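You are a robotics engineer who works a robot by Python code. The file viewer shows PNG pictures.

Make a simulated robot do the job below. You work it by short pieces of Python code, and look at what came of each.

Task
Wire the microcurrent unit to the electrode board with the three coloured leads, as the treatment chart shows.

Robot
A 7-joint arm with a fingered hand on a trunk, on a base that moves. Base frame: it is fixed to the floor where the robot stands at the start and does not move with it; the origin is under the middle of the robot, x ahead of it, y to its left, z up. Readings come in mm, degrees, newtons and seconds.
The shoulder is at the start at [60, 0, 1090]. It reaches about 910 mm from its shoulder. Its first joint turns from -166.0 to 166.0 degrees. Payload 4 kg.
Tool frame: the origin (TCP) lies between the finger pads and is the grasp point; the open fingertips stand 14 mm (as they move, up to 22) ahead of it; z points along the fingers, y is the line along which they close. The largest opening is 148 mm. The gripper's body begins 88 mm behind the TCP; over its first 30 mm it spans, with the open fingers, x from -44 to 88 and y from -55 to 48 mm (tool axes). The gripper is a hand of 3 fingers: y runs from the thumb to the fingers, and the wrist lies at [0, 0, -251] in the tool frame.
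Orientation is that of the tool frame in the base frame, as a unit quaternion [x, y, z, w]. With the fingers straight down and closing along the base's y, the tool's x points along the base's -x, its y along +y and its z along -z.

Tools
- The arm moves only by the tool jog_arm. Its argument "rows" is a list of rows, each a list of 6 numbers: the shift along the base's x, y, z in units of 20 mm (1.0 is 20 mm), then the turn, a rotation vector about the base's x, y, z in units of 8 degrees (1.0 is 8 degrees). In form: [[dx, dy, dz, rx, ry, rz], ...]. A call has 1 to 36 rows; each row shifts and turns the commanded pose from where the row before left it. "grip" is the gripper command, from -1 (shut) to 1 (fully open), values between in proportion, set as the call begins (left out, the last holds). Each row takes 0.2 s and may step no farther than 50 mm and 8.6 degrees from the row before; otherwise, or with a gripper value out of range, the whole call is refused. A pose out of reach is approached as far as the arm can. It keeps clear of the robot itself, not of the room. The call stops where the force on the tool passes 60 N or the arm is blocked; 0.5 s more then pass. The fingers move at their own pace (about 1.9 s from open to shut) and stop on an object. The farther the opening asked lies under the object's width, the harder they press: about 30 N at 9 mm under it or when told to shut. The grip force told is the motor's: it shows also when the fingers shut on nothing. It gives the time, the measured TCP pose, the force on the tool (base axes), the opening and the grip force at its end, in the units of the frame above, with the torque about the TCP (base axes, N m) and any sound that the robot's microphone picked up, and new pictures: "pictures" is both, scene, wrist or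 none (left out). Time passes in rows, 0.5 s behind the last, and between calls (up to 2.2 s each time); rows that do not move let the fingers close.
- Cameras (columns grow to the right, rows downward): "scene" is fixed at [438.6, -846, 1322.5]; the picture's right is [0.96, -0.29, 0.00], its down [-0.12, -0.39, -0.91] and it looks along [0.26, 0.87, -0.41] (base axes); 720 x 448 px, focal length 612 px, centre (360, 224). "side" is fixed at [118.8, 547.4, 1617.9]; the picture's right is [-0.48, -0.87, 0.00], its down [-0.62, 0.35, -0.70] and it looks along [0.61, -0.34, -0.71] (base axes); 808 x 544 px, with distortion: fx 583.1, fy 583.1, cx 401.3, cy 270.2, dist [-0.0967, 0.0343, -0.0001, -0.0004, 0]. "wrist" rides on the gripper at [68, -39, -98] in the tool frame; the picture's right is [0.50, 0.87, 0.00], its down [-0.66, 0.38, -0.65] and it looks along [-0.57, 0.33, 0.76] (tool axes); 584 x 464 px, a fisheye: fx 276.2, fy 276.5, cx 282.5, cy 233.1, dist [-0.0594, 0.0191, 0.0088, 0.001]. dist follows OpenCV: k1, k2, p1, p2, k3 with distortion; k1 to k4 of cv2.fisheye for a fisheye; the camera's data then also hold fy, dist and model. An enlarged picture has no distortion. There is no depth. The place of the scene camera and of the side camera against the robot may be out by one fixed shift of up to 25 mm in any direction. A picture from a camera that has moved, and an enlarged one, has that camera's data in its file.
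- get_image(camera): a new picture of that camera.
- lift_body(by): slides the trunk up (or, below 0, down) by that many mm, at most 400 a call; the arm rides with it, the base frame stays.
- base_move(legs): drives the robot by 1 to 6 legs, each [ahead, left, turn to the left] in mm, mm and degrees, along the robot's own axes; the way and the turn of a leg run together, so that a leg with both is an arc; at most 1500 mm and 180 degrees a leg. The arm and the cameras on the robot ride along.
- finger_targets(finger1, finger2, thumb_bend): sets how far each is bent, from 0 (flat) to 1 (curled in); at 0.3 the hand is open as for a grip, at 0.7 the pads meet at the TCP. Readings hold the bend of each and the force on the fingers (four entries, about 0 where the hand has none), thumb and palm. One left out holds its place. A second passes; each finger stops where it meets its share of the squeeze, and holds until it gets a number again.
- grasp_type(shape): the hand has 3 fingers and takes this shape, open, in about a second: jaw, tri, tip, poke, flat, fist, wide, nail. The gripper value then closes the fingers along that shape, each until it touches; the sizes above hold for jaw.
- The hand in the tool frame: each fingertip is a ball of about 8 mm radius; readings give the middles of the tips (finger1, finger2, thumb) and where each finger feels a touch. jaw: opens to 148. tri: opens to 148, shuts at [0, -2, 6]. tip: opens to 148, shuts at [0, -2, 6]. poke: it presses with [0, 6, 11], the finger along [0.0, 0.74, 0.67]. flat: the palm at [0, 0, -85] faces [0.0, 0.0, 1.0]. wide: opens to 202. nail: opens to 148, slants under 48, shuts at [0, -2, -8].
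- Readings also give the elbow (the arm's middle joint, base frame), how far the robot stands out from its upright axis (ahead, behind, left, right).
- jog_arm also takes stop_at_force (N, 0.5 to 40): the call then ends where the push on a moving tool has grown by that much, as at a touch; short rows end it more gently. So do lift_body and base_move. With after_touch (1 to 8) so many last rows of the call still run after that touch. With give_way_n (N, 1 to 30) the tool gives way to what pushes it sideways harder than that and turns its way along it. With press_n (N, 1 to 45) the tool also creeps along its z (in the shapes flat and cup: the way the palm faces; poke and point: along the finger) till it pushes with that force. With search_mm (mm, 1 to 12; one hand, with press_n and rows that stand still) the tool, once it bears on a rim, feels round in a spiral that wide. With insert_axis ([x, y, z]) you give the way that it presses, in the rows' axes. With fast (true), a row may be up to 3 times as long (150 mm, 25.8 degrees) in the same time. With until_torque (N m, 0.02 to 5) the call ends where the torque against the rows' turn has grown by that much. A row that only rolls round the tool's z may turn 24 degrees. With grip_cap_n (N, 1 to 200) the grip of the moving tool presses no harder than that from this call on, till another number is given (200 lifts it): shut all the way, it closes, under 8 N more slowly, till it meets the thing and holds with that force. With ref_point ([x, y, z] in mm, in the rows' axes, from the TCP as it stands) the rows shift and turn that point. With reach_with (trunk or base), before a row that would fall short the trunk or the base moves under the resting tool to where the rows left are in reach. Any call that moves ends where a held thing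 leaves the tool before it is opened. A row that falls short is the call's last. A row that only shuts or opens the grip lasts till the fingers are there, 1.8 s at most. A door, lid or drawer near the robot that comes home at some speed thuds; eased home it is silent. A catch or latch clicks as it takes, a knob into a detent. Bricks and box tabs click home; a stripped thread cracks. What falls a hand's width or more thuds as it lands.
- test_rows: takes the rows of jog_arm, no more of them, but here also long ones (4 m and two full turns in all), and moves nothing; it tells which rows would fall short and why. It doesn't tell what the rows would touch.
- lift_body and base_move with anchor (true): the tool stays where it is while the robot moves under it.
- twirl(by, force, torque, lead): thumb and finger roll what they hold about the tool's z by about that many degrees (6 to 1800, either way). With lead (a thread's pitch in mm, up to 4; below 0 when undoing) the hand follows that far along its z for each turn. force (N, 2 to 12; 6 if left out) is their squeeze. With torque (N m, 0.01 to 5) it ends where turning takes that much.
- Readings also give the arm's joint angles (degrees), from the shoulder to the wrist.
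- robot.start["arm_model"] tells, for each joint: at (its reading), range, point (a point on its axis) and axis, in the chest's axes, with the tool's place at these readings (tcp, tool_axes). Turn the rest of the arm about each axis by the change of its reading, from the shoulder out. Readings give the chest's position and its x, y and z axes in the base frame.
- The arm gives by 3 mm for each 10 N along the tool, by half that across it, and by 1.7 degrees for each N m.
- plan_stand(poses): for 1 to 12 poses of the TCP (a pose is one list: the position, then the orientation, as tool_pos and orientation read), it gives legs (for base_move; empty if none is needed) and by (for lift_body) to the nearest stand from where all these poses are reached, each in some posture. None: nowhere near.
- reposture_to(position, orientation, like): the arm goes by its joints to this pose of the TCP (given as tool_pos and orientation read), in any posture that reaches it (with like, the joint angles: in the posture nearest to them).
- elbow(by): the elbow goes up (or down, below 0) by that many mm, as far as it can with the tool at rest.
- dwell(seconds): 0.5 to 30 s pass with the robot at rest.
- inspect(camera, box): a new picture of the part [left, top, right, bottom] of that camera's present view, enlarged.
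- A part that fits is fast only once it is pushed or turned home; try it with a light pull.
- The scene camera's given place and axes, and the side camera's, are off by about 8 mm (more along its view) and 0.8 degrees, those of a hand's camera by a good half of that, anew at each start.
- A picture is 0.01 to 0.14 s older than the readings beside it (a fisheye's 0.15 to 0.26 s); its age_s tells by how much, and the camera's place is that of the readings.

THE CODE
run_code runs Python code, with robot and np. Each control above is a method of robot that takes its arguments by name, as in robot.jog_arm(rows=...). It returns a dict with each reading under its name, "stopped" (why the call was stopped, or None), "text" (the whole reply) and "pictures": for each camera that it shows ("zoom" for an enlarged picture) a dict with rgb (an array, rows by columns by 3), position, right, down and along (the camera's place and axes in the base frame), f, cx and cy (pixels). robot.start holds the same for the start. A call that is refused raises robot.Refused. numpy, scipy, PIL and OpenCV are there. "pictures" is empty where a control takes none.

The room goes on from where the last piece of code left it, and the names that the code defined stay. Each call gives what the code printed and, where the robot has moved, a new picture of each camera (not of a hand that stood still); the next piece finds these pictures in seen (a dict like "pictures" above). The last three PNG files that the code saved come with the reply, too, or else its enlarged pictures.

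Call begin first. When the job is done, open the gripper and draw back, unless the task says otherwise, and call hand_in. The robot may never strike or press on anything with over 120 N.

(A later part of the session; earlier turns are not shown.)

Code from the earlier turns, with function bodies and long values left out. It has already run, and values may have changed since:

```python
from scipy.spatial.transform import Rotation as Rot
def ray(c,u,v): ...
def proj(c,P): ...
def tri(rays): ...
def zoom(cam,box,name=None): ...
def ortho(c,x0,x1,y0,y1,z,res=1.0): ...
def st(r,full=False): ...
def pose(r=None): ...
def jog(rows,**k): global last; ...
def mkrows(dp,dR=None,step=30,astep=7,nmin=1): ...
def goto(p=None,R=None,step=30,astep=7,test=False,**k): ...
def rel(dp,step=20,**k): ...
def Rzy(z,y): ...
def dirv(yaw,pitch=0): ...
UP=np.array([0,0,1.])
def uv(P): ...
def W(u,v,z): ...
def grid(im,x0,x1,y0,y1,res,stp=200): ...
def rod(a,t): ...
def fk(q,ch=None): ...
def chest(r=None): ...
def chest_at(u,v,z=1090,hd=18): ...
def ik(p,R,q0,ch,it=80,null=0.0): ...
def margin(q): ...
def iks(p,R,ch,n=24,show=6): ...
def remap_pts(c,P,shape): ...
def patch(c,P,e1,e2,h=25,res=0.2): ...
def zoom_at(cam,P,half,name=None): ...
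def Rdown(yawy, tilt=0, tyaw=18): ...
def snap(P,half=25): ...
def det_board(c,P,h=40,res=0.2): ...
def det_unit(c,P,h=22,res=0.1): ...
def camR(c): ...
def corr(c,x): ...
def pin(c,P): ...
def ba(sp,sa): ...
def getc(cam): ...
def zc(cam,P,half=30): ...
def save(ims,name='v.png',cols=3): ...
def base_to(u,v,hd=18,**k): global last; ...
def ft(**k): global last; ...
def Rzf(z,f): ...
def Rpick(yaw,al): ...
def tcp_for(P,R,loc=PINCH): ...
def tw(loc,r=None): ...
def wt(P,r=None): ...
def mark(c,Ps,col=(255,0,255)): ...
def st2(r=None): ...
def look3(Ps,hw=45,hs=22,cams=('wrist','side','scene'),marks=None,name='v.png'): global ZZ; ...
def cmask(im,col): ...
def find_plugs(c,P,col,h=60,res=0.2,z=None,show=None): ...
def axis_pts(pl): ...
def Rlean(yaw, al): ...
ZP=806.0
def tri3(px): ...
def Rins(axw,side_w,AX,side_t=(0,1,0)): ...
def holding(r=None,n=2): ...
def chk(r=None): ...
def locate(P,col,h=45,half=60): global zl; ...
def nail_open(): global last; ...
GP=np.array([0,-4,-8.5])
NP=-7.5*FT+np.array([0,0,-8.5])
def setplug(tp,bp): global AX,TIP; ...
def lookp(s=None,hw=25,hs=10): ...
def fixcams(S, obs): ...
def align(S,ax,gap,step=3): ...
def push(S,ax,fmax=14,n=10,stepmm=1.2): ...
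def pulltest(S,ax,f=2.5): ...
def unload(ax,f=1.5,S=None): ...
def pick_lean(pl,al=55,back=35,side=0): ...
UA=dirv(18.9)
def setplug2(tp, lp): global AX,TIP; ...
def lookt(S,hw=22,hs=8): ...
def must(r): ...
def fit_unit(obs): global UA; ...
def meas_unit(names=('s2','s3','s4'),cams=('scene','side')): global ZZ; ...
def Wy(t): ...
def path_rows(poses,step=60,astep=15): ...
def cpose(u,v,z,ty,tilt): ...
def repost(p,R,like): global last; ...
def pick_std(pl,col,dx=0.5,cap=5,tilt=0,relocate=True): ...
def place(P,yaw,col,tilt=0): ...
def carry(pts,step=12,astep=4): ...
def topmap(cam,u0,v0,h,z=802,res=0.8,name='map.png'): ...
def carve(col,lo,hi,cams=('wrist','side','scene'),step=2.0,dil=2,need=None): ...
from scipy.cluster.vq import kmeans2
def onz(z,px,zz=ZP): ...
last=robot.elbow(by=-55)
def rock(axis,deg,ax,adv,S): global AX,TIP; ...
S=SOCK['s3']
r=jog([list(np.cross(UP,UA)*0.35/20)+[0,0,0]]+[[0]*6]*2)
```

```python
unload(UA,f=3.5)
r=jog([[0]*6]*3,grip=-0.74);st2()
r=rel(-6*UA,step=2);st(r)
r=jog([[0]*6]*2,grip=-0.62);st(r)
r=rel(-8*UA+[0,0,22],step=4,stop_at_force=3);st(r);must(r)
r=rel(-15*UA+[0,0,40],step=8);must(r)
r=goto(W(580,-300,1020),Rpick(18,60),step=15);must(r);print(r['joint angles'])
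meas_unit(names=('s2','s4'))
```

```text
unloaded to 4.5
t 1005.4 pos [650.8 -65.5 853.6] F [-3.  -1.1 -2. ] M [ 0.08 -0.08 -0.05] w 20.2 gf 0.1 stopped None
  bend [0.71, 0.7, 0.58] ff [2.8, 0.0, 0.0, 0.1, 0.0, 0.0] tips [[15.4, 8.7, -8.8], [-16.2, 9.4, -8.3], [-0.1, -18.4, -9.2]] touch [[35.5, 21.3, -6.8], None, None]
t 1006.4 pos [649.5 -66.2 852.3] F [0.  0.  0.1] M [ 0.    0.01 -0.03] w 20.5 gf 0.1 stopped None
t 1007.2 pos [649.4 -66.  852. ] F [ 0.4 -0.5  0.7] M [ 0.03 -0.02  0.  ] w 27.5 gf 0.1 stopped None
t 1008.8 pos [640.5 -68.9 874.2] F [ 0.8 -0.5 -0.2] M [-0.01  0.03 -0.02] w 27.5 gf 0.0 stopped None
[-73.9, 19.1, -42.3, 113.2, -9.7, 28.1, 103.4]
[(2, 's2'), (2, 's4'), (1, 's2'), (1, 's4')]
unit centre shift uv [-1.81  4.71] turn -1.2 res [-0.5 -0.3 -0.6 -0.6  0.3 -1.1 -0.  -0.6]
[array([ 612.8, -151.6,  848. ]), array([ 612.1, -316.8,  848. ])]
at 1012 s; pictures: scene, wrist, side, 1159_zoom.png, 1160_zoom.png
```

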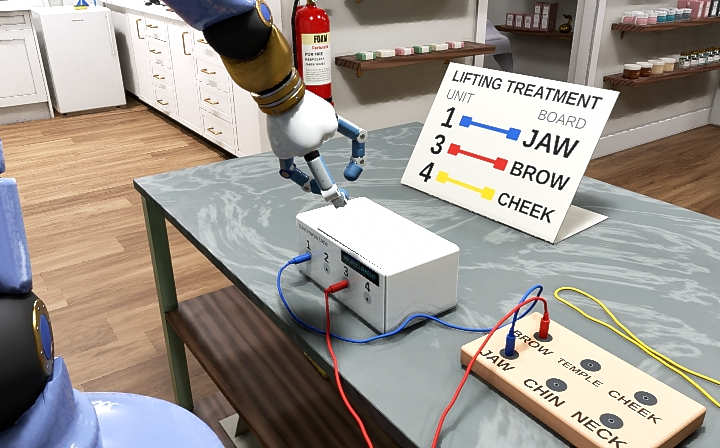

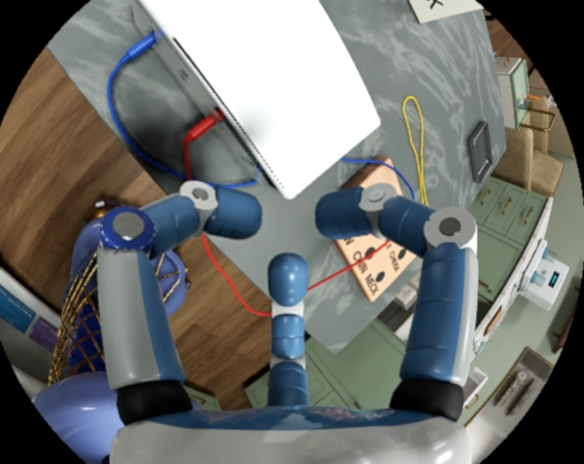

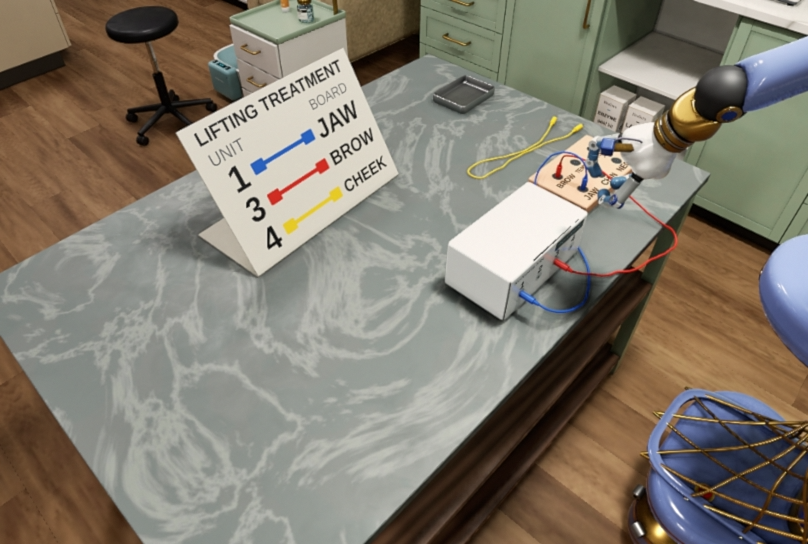

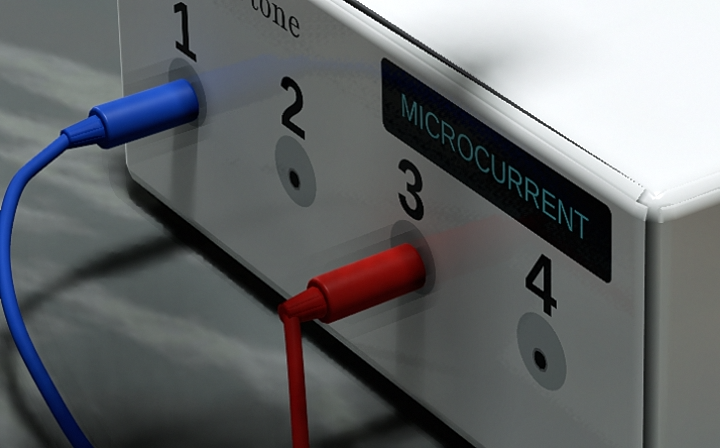

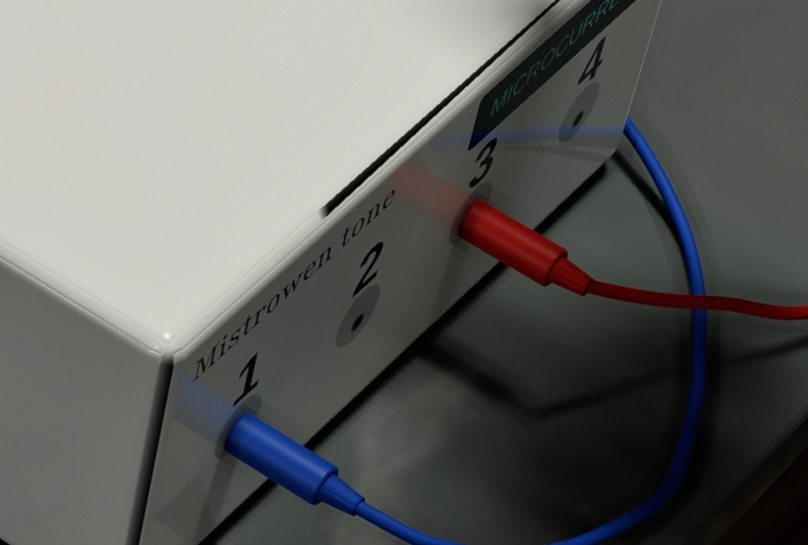

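```python
print(last['text'])
r=goto(W(560,-420,1060),Rpick(18,75),step=15);must(r)
robot.dwell(seconds=0.5)
Gr,zs=carve('red',(400,-640,740),(680,-240,930),cams=('wrist','side'),step=2.5,dil=1)
c,l=kmeans2(Gr,14,minit='++',seed=0);print(c[np.argsort(c[:,1])].round(0))
```

```text
time: 1012.4
tool_pos: [645.4, -107.0, 1021.0]
orientation: [0.882, 0.393, 0.257, 0.03]
contact_force: [-0.6, 0.5, -0.2]
moment: [-0.02, -0.01, -0.03]
grip_width: 27.5
grip_force: 0.0
shape: nail
bend: [0.68, 0.68, 0.55]
finger forces: [0.1, 0.0, 0.1, 0.0, 0.0, 0.0]
fingertips: [[19.1, 9.6, -8.0], [-19.0, 11.6, -7.5], [0.1, -22.3, -8.9]]
joint angles: [-73.9, 19.1, -42.3, 113.2, -9.7, 28.1, 103.4]
elbow: [323.8, -339.4, 1401.3]
joints allow a turn about the tool's z of: [130.0, -310.0]
trunk travel left (down, up): [-527.0, 63.0]
robot x, y, heading: [246.1, -492.6, 17.9]
stands out: [544.0, 349.0, 341.0, 294.0]
chest position: [245.0, -494.7, 1092.2]
chest axes: [[0.951, 0.3092, 0.0], [-0.3092, 0.951, -0.0003], [-0.0001, 0.0002, 1.0]]
[[ 493. -595.  758.]
 [ 507. -572.  794.]
 [ 536. -552.  815.]
 [ 575. -539.  838.]
 [ 620. -525.  866.]
 [ 657. -518.  886.]
 [ 496. -466.  785.]
 [ 518. -436.  905.]
 [ 504. -419.  791.]
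 [ 524. -419.  920.]
 [ 454. -365.  907.]
 [ 526. -362.  804.]
 [ 550. -309.  821.]
 [ 594. -265.  845.]]
at 1015 s; pictures: scene, wrist, side, 1165_zoom.png, 1166_zoom.png
```

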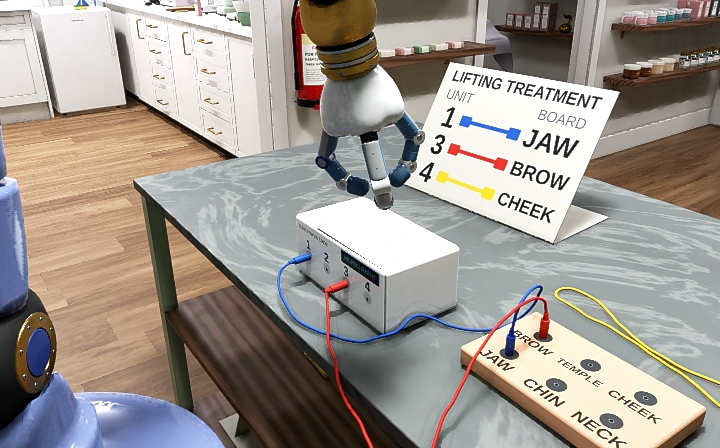

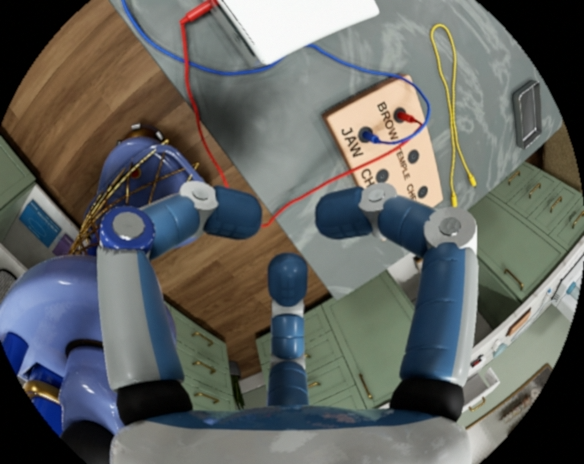

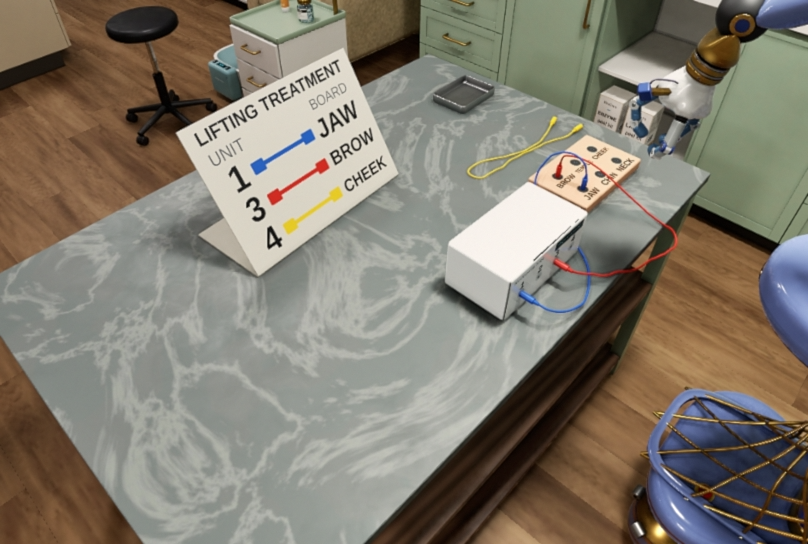

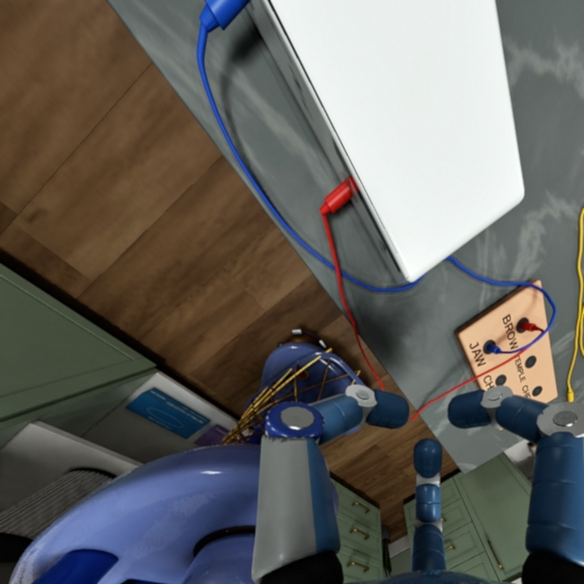

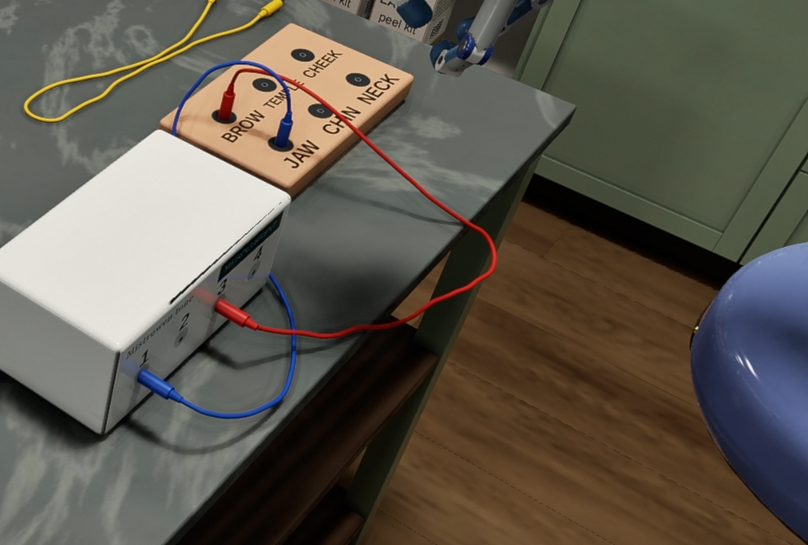

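```python
o,d=ray(seen['side'],758,290);print([uv(o+d*(z-o[2])/d[2]).round(0) for z in (830,880,930)])
FL=-90
r=goto(W(680,-540,1060),Rdown(Wy(340)+FL),step=25);must(r);print(r['joint angles'])
base_to(212,-640)
PB=W(917,-745,ZP)
R=Rdown(-53.7+FL)
t=robot.test_rows(rows=path_rows([(PB+[0,0,100]-20*dirv(18),R),(PB,R)]))['text'];print(t);assert 'every row' in t
r=goto(PB+[0,0,100]-20*dirv(18),R,step=25);must(r);print(r['joint angles'])
robot.dwell(seconds=0.5)
zl=zc('wrist',W(890,-750,ZP),80);q=find_plugs(zl,W(890,-750,ZP),'yellow',h=90)
```

```text
[array([ 281., -506.,  830.]), array([ 281., -444.,  880.]), array([ 281., -381.,  930.])]
[-24.8, 40.0, -43.3, 69.4, 26.6, 80.9, 94.5]
base [ 212.93 -637.81 1092.6 ] [398.8, -541.7, 18.3] None
every row is in reach
fingertips at the last pose, as now bent (base frame): [[1104.0, -448.0, 814.0], [1081.0, -417.0, 814.0], [1119.0, -413.0, 815.0]]
[-6.0, 67.1, -44.4, 46.8, 41.5, 77.5, 136.1]
yellow centre [1042.24 -460.44  806.  ] uv [ 848.94 -759.98] yaw -73.6 L 29.0 w 14.0
yellow centre [1098.89 -425.24  806.  ] uv [ 913.7 -744. ] yaw -54.1 L 29.2 w 12.4
at 1023 s; pictures: scene, wrist, side, 1174_zoom.png
```

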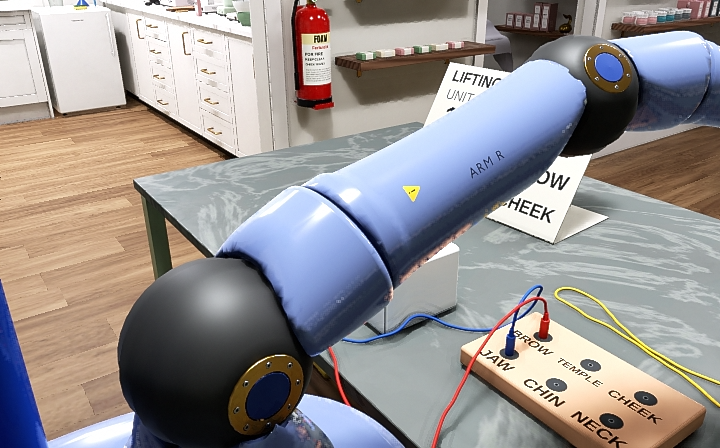

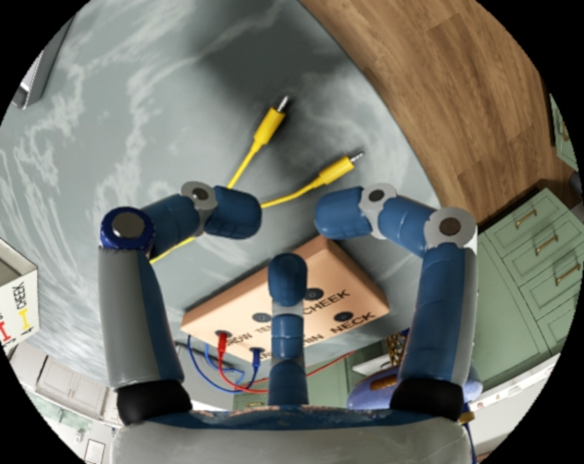

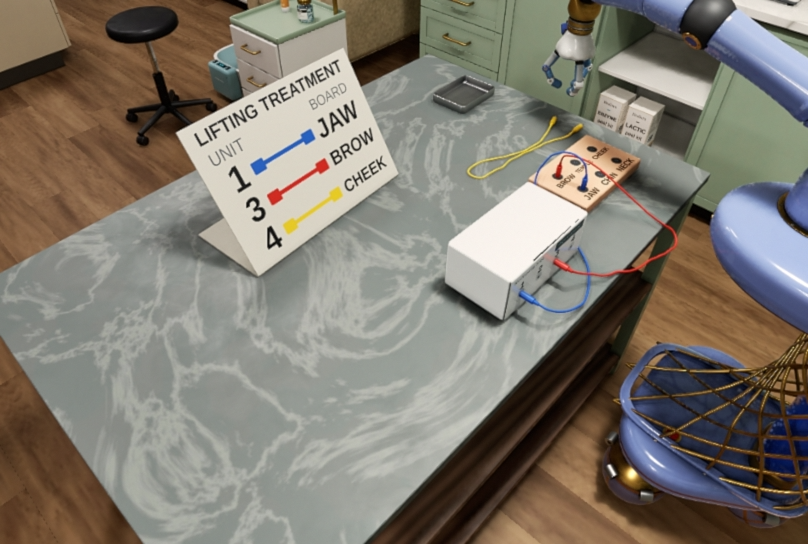

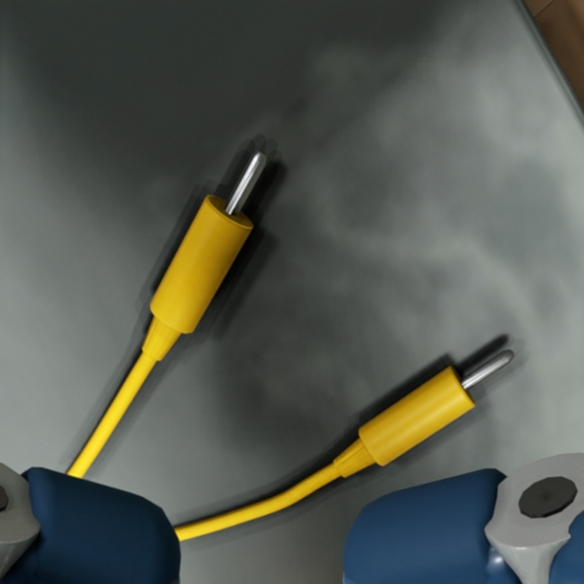

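```python
jog([[0]*6]*2,grip=-0.5)
pl=pick_std(q[1],'yellow')
r=jog([[0]*6]*3,grip=-1,grip_cap_n=7);chk()
pts=[(945,-720,830,325,10),(965,-660,832,385,14),(965,-560,832,435,14)]
t=robot.test_rows(rows=path_rows([cpose(*x) for x in pts]))['text'];print(t);assert 'every row' in t
carry(pts)
```

```text
yellow centre [1099.49 -425.19  806.  ] uv [ 914.29 -744.14] yaw -54.3 L 29.6 w 12.6
t 1028.9 pos [1097.1 -429.8  800.5] F [ 0.2 -0.7  0.4] M [-0.04  0.03  0.  ] w 36.8 gf 0.1 stopped stopped in row 10: the force on the tool changed by as much as was asked; the commanded pose now lies on the row's line, as far along as the tool got
t 1032.6 pos [1095.6 -430.5  808.9] F [ 0.   0.9 -0.1] M [-0.03  0.01 -0.03] w 14.7 gf 5.1 stopped None
  bend [0.73, 0.73, 0.58] ff [2.1, 2.1, 0.0, 0.0, 4.4, 0.1] tips [[9.2, 7.2, -9.6], [-9.1, 6.4, -10.5], [0.9, -16.8, -8.6]] touch [[9.2, 0.5, -9.5], [-9.6, 1.0, -8.2], [-0.5, -11.2, -8.6]]
every row is in reach
fingertips at the last pose, as now bent (base frame): [[1100.0, -225.0, 837.0], [1102.0, -241.0, 836.0], [1080.0, -234.0, 829.0]]
[ 945. -721.  830.] [-5.0, 73.0, -34.5, 46.7, 39.7, 58.7, 101.8] [3.6, 3.3, 0.0, 0.1, 6.4, 0.0] None
[ 966. -660.  833.] [-6.5, 72.0, -24.7, 45.0, 29.4, 53.2, 50.9] [3.5, 3.5, 0.0, 0.0, 6.4, 0.0] None
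[ 965. -559.  831.] [-13.7, 73.1, -20.3, 41.5, 21.4, 53.7, 14.5] [3.7, 3.5, 0.1, 0.1, 6.5, 0.1] None
at 1042 s; pictures: scene, wrist, side, 1180_zoom.png
```

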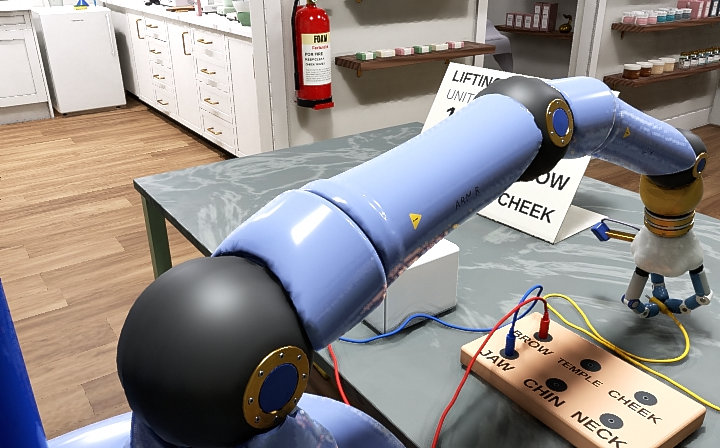

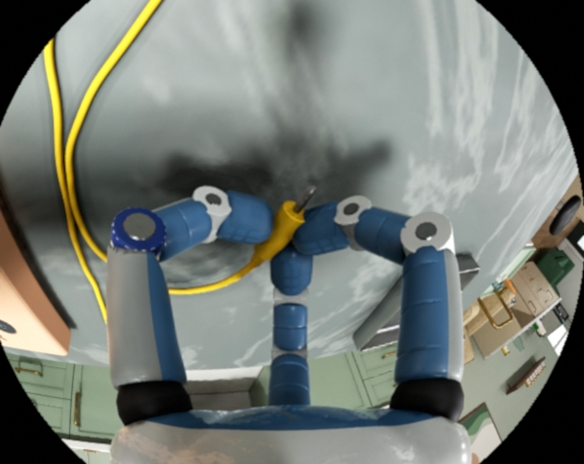

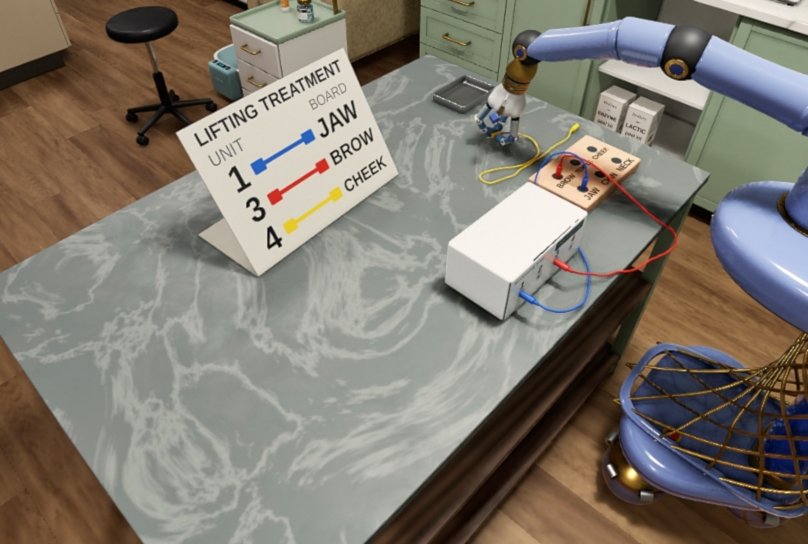

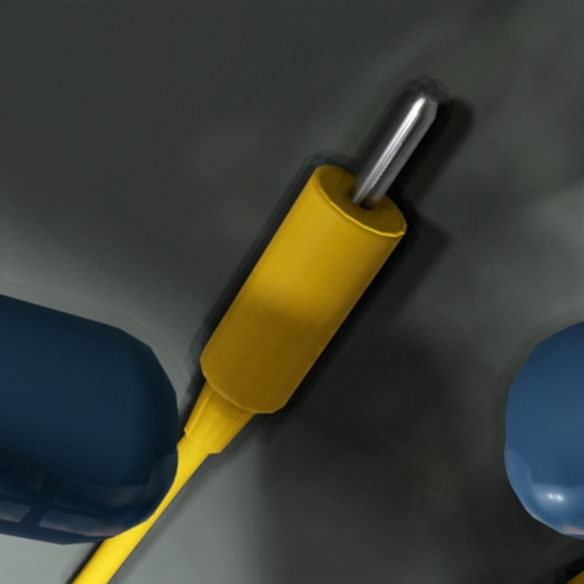

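```python
carry([(950,-480,832,445,12)])
base_to(190,-330);chk();print(uv(tw(GP)))
carry([(900,-150,828,400,6)])
zl=zc('wrist',tw(GP),110)
```

```text
[ 950. -478.  833.] [-19.4, 76.7, -19.7, 32.9, 18.0, 60.8, 14.1] [3.6, 3.6, 0.1, 0.0, 6.5, 0.0] None
base [ 189.79 -326.84 1093.3 ] [280.6, -255.0, 18.5] None
[ 927.66 -164.12  832.83]
[ 898. -151.  828.] [-22.1, 76.1, -24.2, 35.6, 23.9, 65.3, 58.2] [3.6, 3.8, 0.0, 0.0, 6.6, 0.0] None
at 1050 s; pictures: scene, wrist, side, 1195_zoom.png
```

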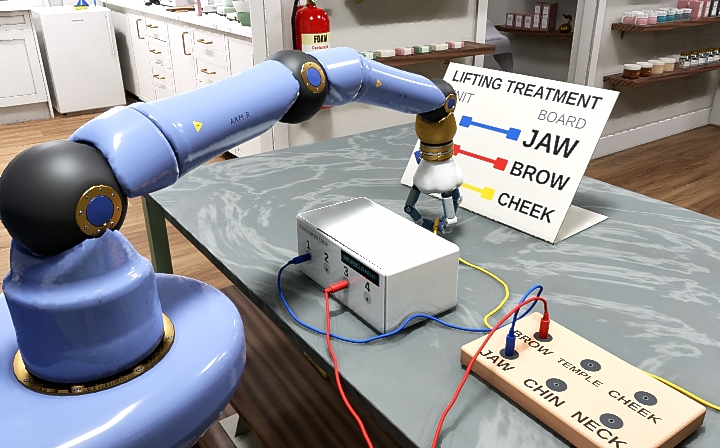

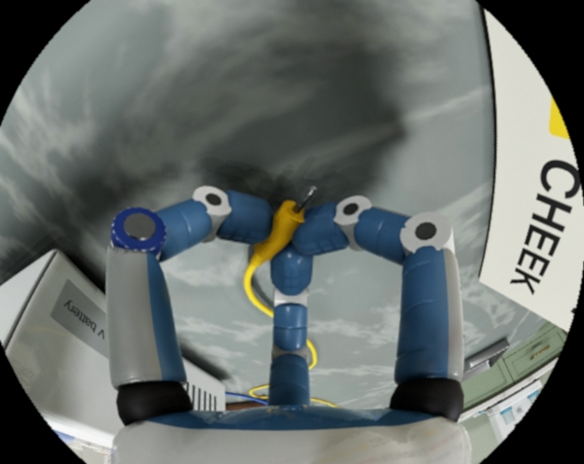

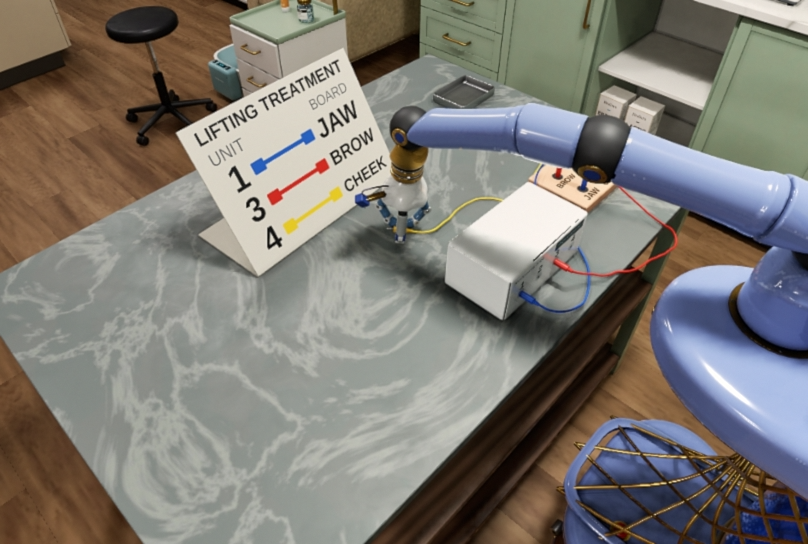

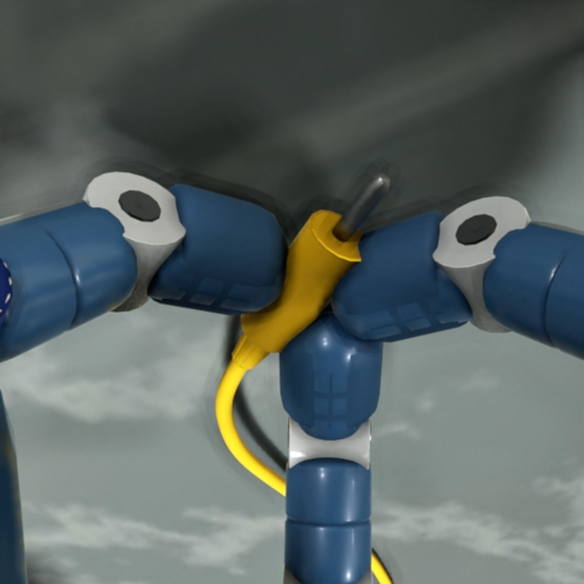

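```python
carry([(895,-135,824,430,4)])
plB=place(W(895,-140,ZP),Wy(430),'yellow',tilt=3)
r=rel([0,0,60],step=20);must(r)
r=goto(W(860,-230,1020),step=25);must(r)
base_to(212,-600)
zs=zc('side',W(850,-740,ZP),50);q=find_plugs(zs,W(850,-740,ZP),'yellow',h=90);print(last['joint angles'])
topmap('side',850,-520,300,res=0.75)
```

```text
[ 894. -134.  824.] [-20.5, 81.1, -20.1, 24.6, 19.5, 71.9, 33.0] [3.7, 3.9, 0.0, 0.0, 6.6, 0.0] None
t 1056.5 pos [898.8 144.2 799.2] F [0.  0.9 1.5] M [0.01 0.01 0.01] w 12.7 gf 6.9 stopped stopped in row 15: the force on the tool changed by as much as was asked; the commanded pose now lies on the row's line, as far along as the tool got
yellow centre [894.26 143.64 806.  ] uv [ 894.87 -139.73] yaw 104.4 L 30.8 w 12.2
base [ 210.33 -592.07 1089.4 ] [382.4, -496.3, 18.6] None
yellow centre [1051.79 -452.45  806.  ] uv [ 860.5  -755.33] yaw -69.3 L 34.8 w 14.1
[-18.0, 52.0, -23.3, 47.0, 18.3, 80.7, 21.8]
at 1065 s; pictures: scene, wrist, side, map.png
```

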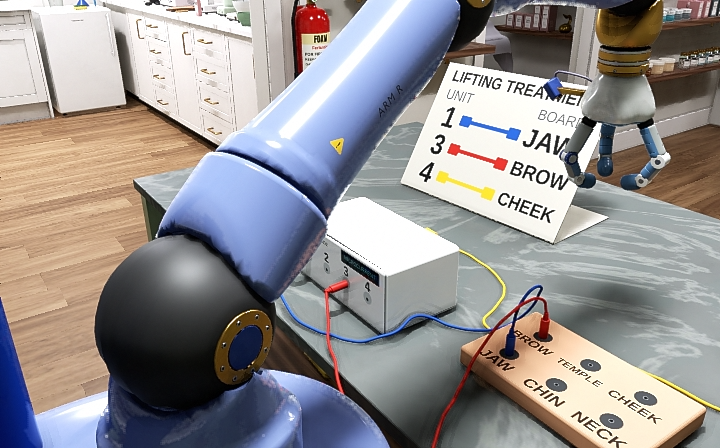

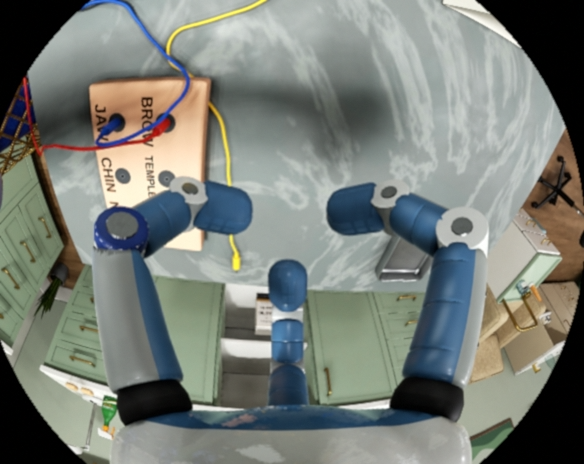

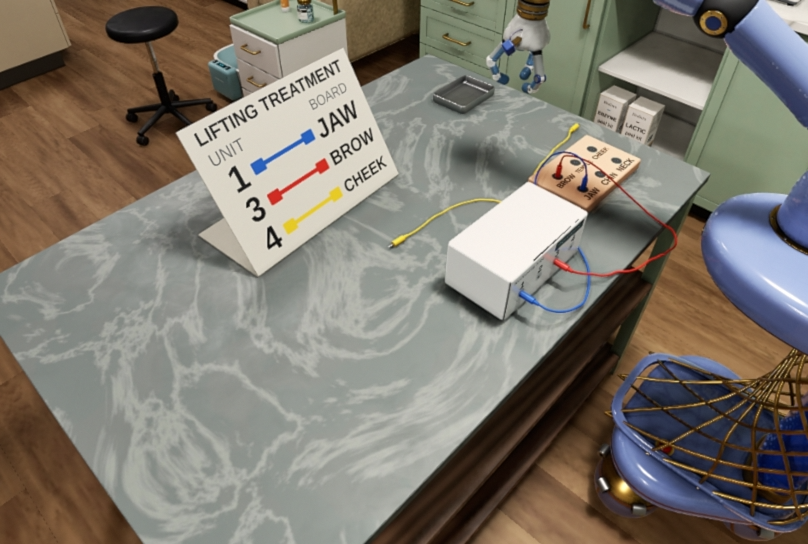

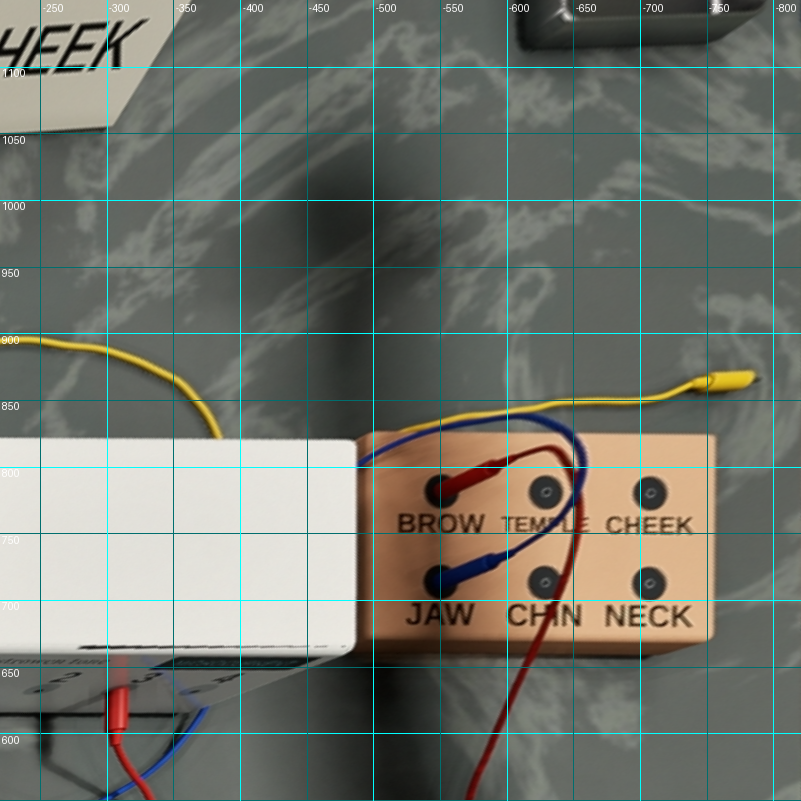

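```python
FL=90
pl=q[0]
r=goto(pl['c']+[0,0,90],Rdown(pl['yaw']+FL),step=25);must(r);print(r['joint angles'])
pl=locate(pl['c'],'yellow',h=45)
pl=pick_std(pl,'yellow')
carry([(895,-735,822,285,0),(895,-710,822,290,0)])
zl=zc('wrist',tw(GP),110)
plA=place(W(893,-712,ZP),Wy(285),'yellow')
r=rel([0,0,80],step=20);must(r)
print(plA['yaw']-18+360);o=iks(plA['c'],Rpick(plA['yaw'],55),chest(),n=30,show=4)
```

```text
[8.6, 57.7, -16.4, 57.2, 15.1, 67.0, -25.8]
yellow centre [1051.91 -453.    806.  ] uv [ 860.44 -755.89] yaw -69.1 L 30.8 w 12.6
yellow centre [1051.77 -454.26  806.  ] uv [ 859.92 -757.04] yaw -69.2 L 31.6 w 12.5
t 1073.7 pos [1055.5 -453.1  799.7] F [-0.5  0.7  0.5] M [-0.03  0.06 -0.01] w 37.8 gf 0.1 stopped stopped in row 11: the force on the tool changed by as much as was asked; the commanded pose now lies on the row's line, as far along as the tool got
t 1076.6 pos [1055.  -455.   810.8] F [ 0.6  0.7 -0.5] M [-0.01 -0.02 -0.01] w 14.7 gf 5.1 stopped None
  bend [0.73, 0.72, 0.58] ff [1.4, 3.3, 0.0, 0.0, 4.0, 0.1] tips [[10.4, 5.1, -9.2], [-10.9, 7.3, -9.2], [0.1, -17.4, -8.4]] touch [[10.1, 0.3, -7.9], [-9.4, 1.6, -8.2], [0.3, -10.9, -6.8]]
[ 897. -735.  822.] [8.7, 73.6, -14.3, 39.5, 15.1, 68.2, -32.9] [1.6, 3.8, 0.1, 0.0, 4.8, 0.1] None
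[ 895. -709.  822.] [6.3, 71.1, -13.4, 44.7, 14.0, 65.1, -36.3] [1.7, 3.6, 0.0, 0.1, 4.8, 0.0] None
t 1082.8 pos [1071.1 -399.6  799.8] F [-0.6  0.2  0.7] M [0.   0.01 0.02] w 15.0 gf 5.2 stopped stopped in row 13: the force on the tool changed by as much as was asked; the commanded pose now lies on the row's line, as far along as the tool got
yellow centre [1066.93 -401.46  806.  ] uv [ 890.65 -711.51] yaw -63.6 L 31.2 w 13.0
278.3677292957552
   [ 16.  73.  37.  62. 101. -72.   1.] margin 43.0 elbow uv [ 596. -660. 1162.]
   [-30.  86. -68.  62.  42.  55. 128.] margin 32.0 elbow uv [ 580. -451. 1099.]
   [ -32.   95.  -83.   62. -120.  -62.  -58.] margin 23.0 elbow uv [ 574. -442. 1059.]
at 1089 s; pictures: scene, wrist, side, 1218_zoom.png, 1226_zoom.png, 1234_zoom.png
```

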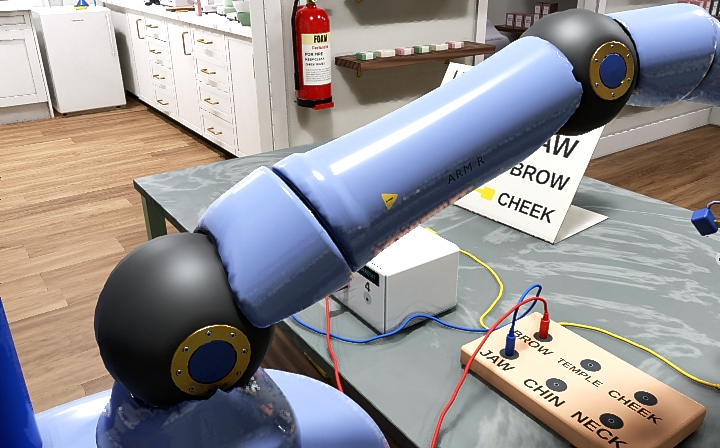

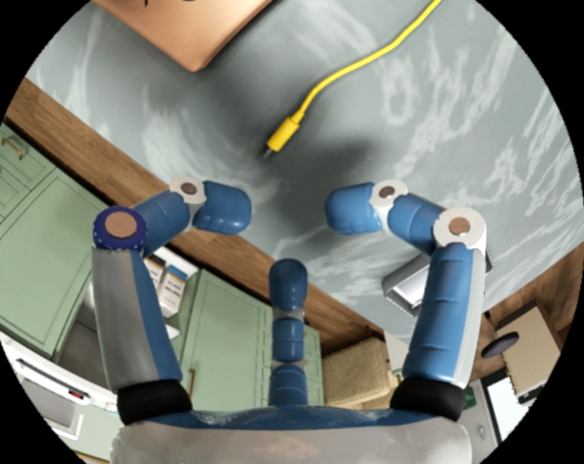

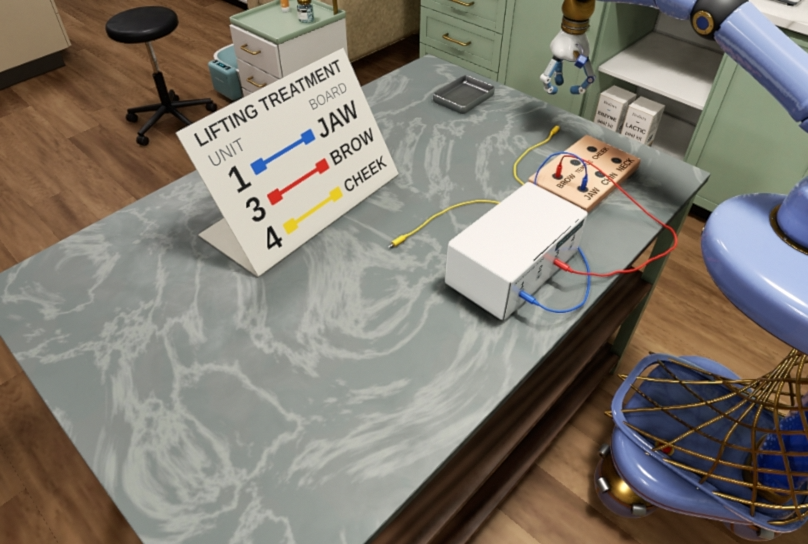

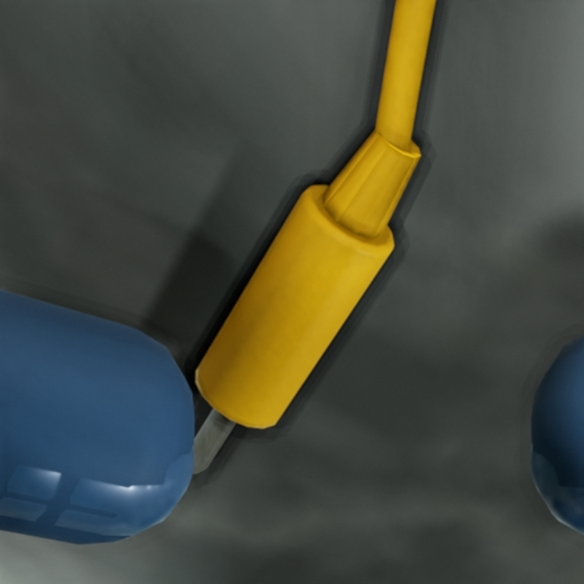

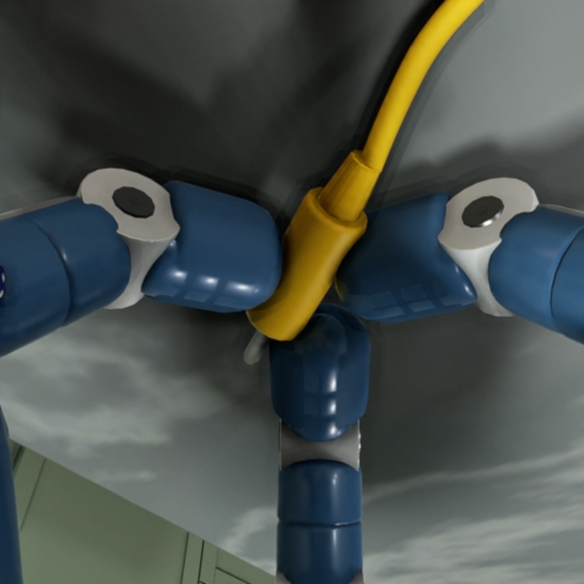

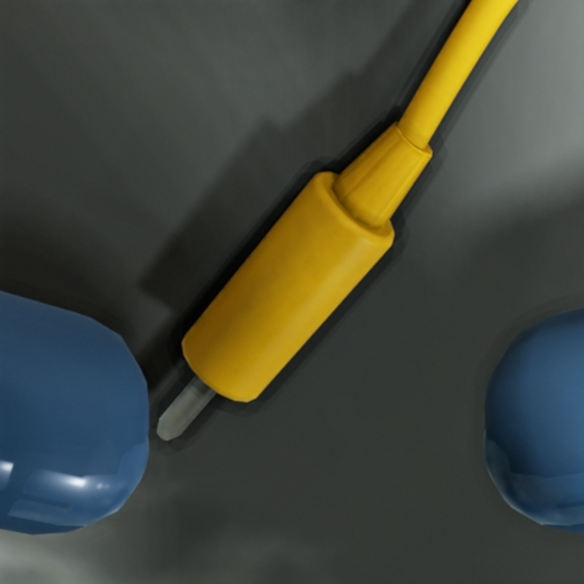

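```python
pl=plA
r=rel([0,0,50],step=25);must(r)
R=Rpick(pl['yaw'],55);p0,R0=pose()
Ph=tcp_for(pl['c']+[0,0,130],R,NP)
Rmid=Rot.from_euler('z',-80,degrees=True)*R0
t=robot.test_rows(rows=path_rows([(p0,Rmid),(Ph,R),(Ph-[0,0,130],R)]))['text'];print(t);assert 'every row' in t
r=goto(p0,Rmid,step=25);must(r)
r=goto(Ph,R,step=20);must(r);print(r['joint angles'])
r=goto(tcp_for(pl['c']+[0,0,62]-40*dirv(pl['yaw']),R,NP),R,step=15);must(r);print(r['joint angles'])
pl2=locate(pl['c'],'yellow',h=45)
```

```text
every row is in reach
fingertips at the last pose, as now bent (base frame): [[1083.0, -425.0, 826.0], [1047.0, -406.0, 803.0], [1089.0, -386.0, 803.0]]
[-25.6, 68.4, -58.7, 61.0, 20.7, 60.2, 130.5]
[-30.2, 73.1, -56.8, 64.8, 22.3, 55.3, 135.9]
yellow centre [1064.79 -403.24  806.  ] uv [ 888.07 -712.54] yaw -63.8 L 29.8 w 13.4
at 1097 s; pictures: scene, wrist, side, 1244_zoom.png
```

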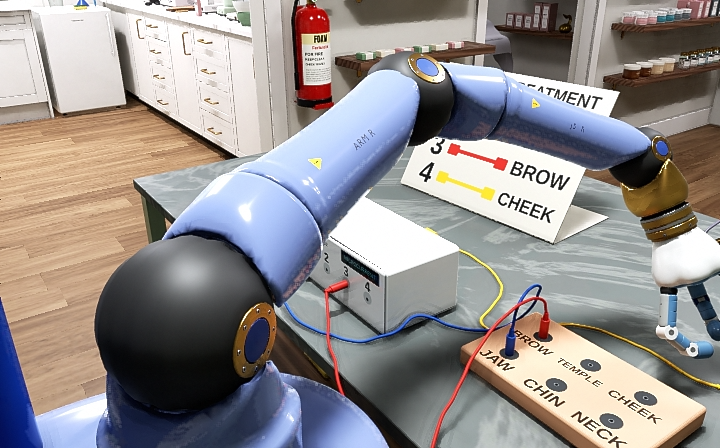

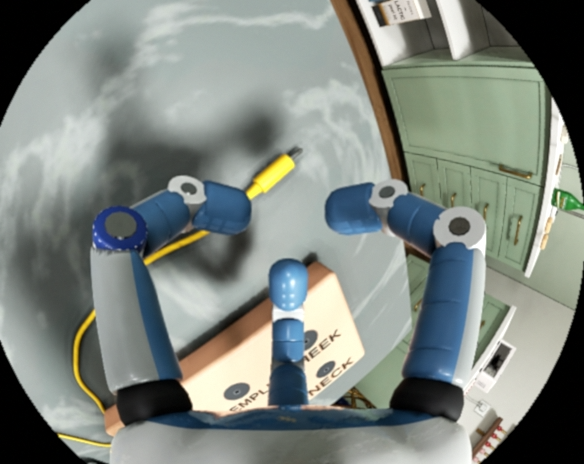

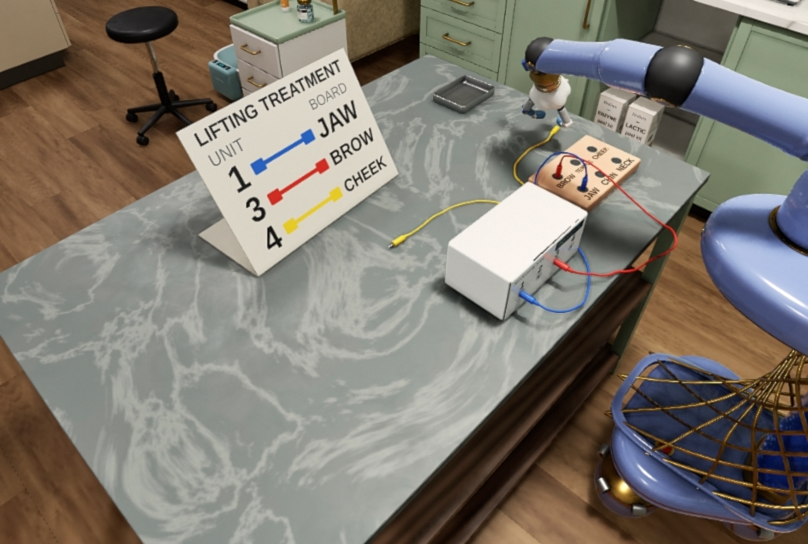

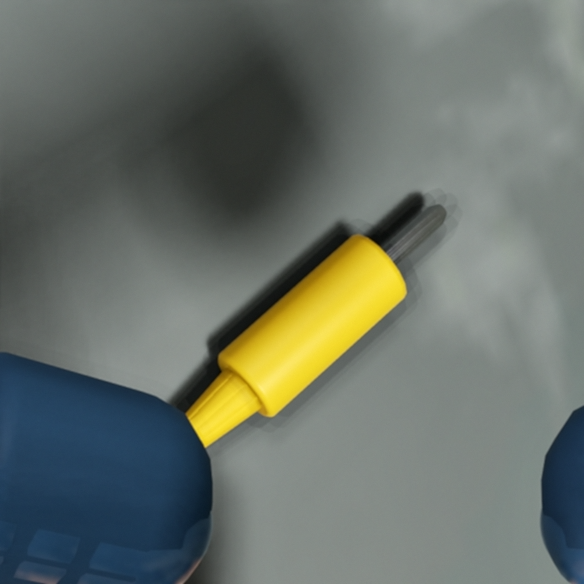

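```python
pp=dict(pl2);pp['tip']=0.55*pl2['tip']+0.45*pl['tip']
pick_lean(pp)
r=rel([0,0,25],step=5);must(r);chk()
r=rel(np.array([0,0,35.])+20*dirv(108),step=7,grip=-1,grip_cap_n=15);must(r);chk();st2()
TIP=np.array([10,7,23.5]);AX=np.array([0.48,0.32,0.815]);AX/=np.linalg.norm(AX)
robot.dwell(seconds=0.5);lookp()
```

```text
t 1099.5 pos [1065.4 -405.5  833.6] F [-0.8 -0.2 -0.9] M [0.02 0.01 0.02] w 29.2 gf 0.1 stopped None
[-26.3, 76.3, -55.4, 63.5, 23.2, 52.0, 135.2]
[830.64 809.8  810.01] pinch off [0.36 0.65 4.95]
[825.71 809.7  809.32] [0.1, 0.2, 0.0, 0.0, 0.9, 0.0]
t 1108.2 pos [1068.2 -406.3  808.2] F [ 0.  -0.4  3.2] M [ 0.    0.   -0.03] w 9.5 gf 4.0 stopped None
  bend [0.74, 0.72, 0.61] ff [5.0, 4.8, 0.0, 0.0, 3.9, 0.1] tips [[8.3, 5.5, -9.7], [-11.0, 8.1, -7.8], [0.0, -13.0, -7.6]] touch [[3.1, 2.2, -2.7], [-9.2, 1.6, -2.3], [-4.4, -8.1, -2.1]]
t 1109.3 pos [1068.5 -405.7  816.9] F [-0.4 -0.7 -0.6] M [0.01 0.04 0.02] w 9.4 gf 3.0 stopped None
  bend [0.73, 0.72, 0.61] ff [0.2, 4.2, 0.0, 0.1, 4.4, 0.0] tips [[9.3, 4.2, -9.5], [-11.5, 8.7, -9.1], [0.0, -13.0, -7.6]] touch [[3.7, 3.3, -0.6], [-10.5, 0.5, -1.7], [-4.9, -8.5, -2.1]]
t 1113.9 pos [1068.6 -405.7  816.5] F [ 0.1  0.3 -0.4] M [-0.02  0.    0.01] w 7.9 gf 14.1 stopped None
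  bend [0.75, 0.72, 0.61] ff [5.5, 16.2, 0.1, 0.0, 16.4, 0.0] tips [[5.7, 3.9, -10.0], [-11.5, 8.7, -9.1], [0.0, -13.0, -7.6]] touch [[1.1, 0.8, -2.6], [-10.8, 0.4, -1.2], [-5.0, -7.9, -1.6]]
t 1116.8 pos [1061.9 -385.5  877.4] F [-0.4 -0.1 -0.1] M [ 0.01  0.01 -0.05] w 7.9 gf 10.8 stopped None
  bend [0.75, 0.72, 0.61] ff [3.5, 14.2, 0.0, 0.1, 14.3, 0.1] tips [[5.7, 3.9, -10.0], [-11.5, 8.7, -9.1], [0.0, -13.0, -7.6]] touch [[0.5, 1.1, -2.4], [-10.3, 0.9, -1.7], [-4.6, -7.7, -1.9]]
at 1117 s; pictures: scene, wrist, side, v.png
```

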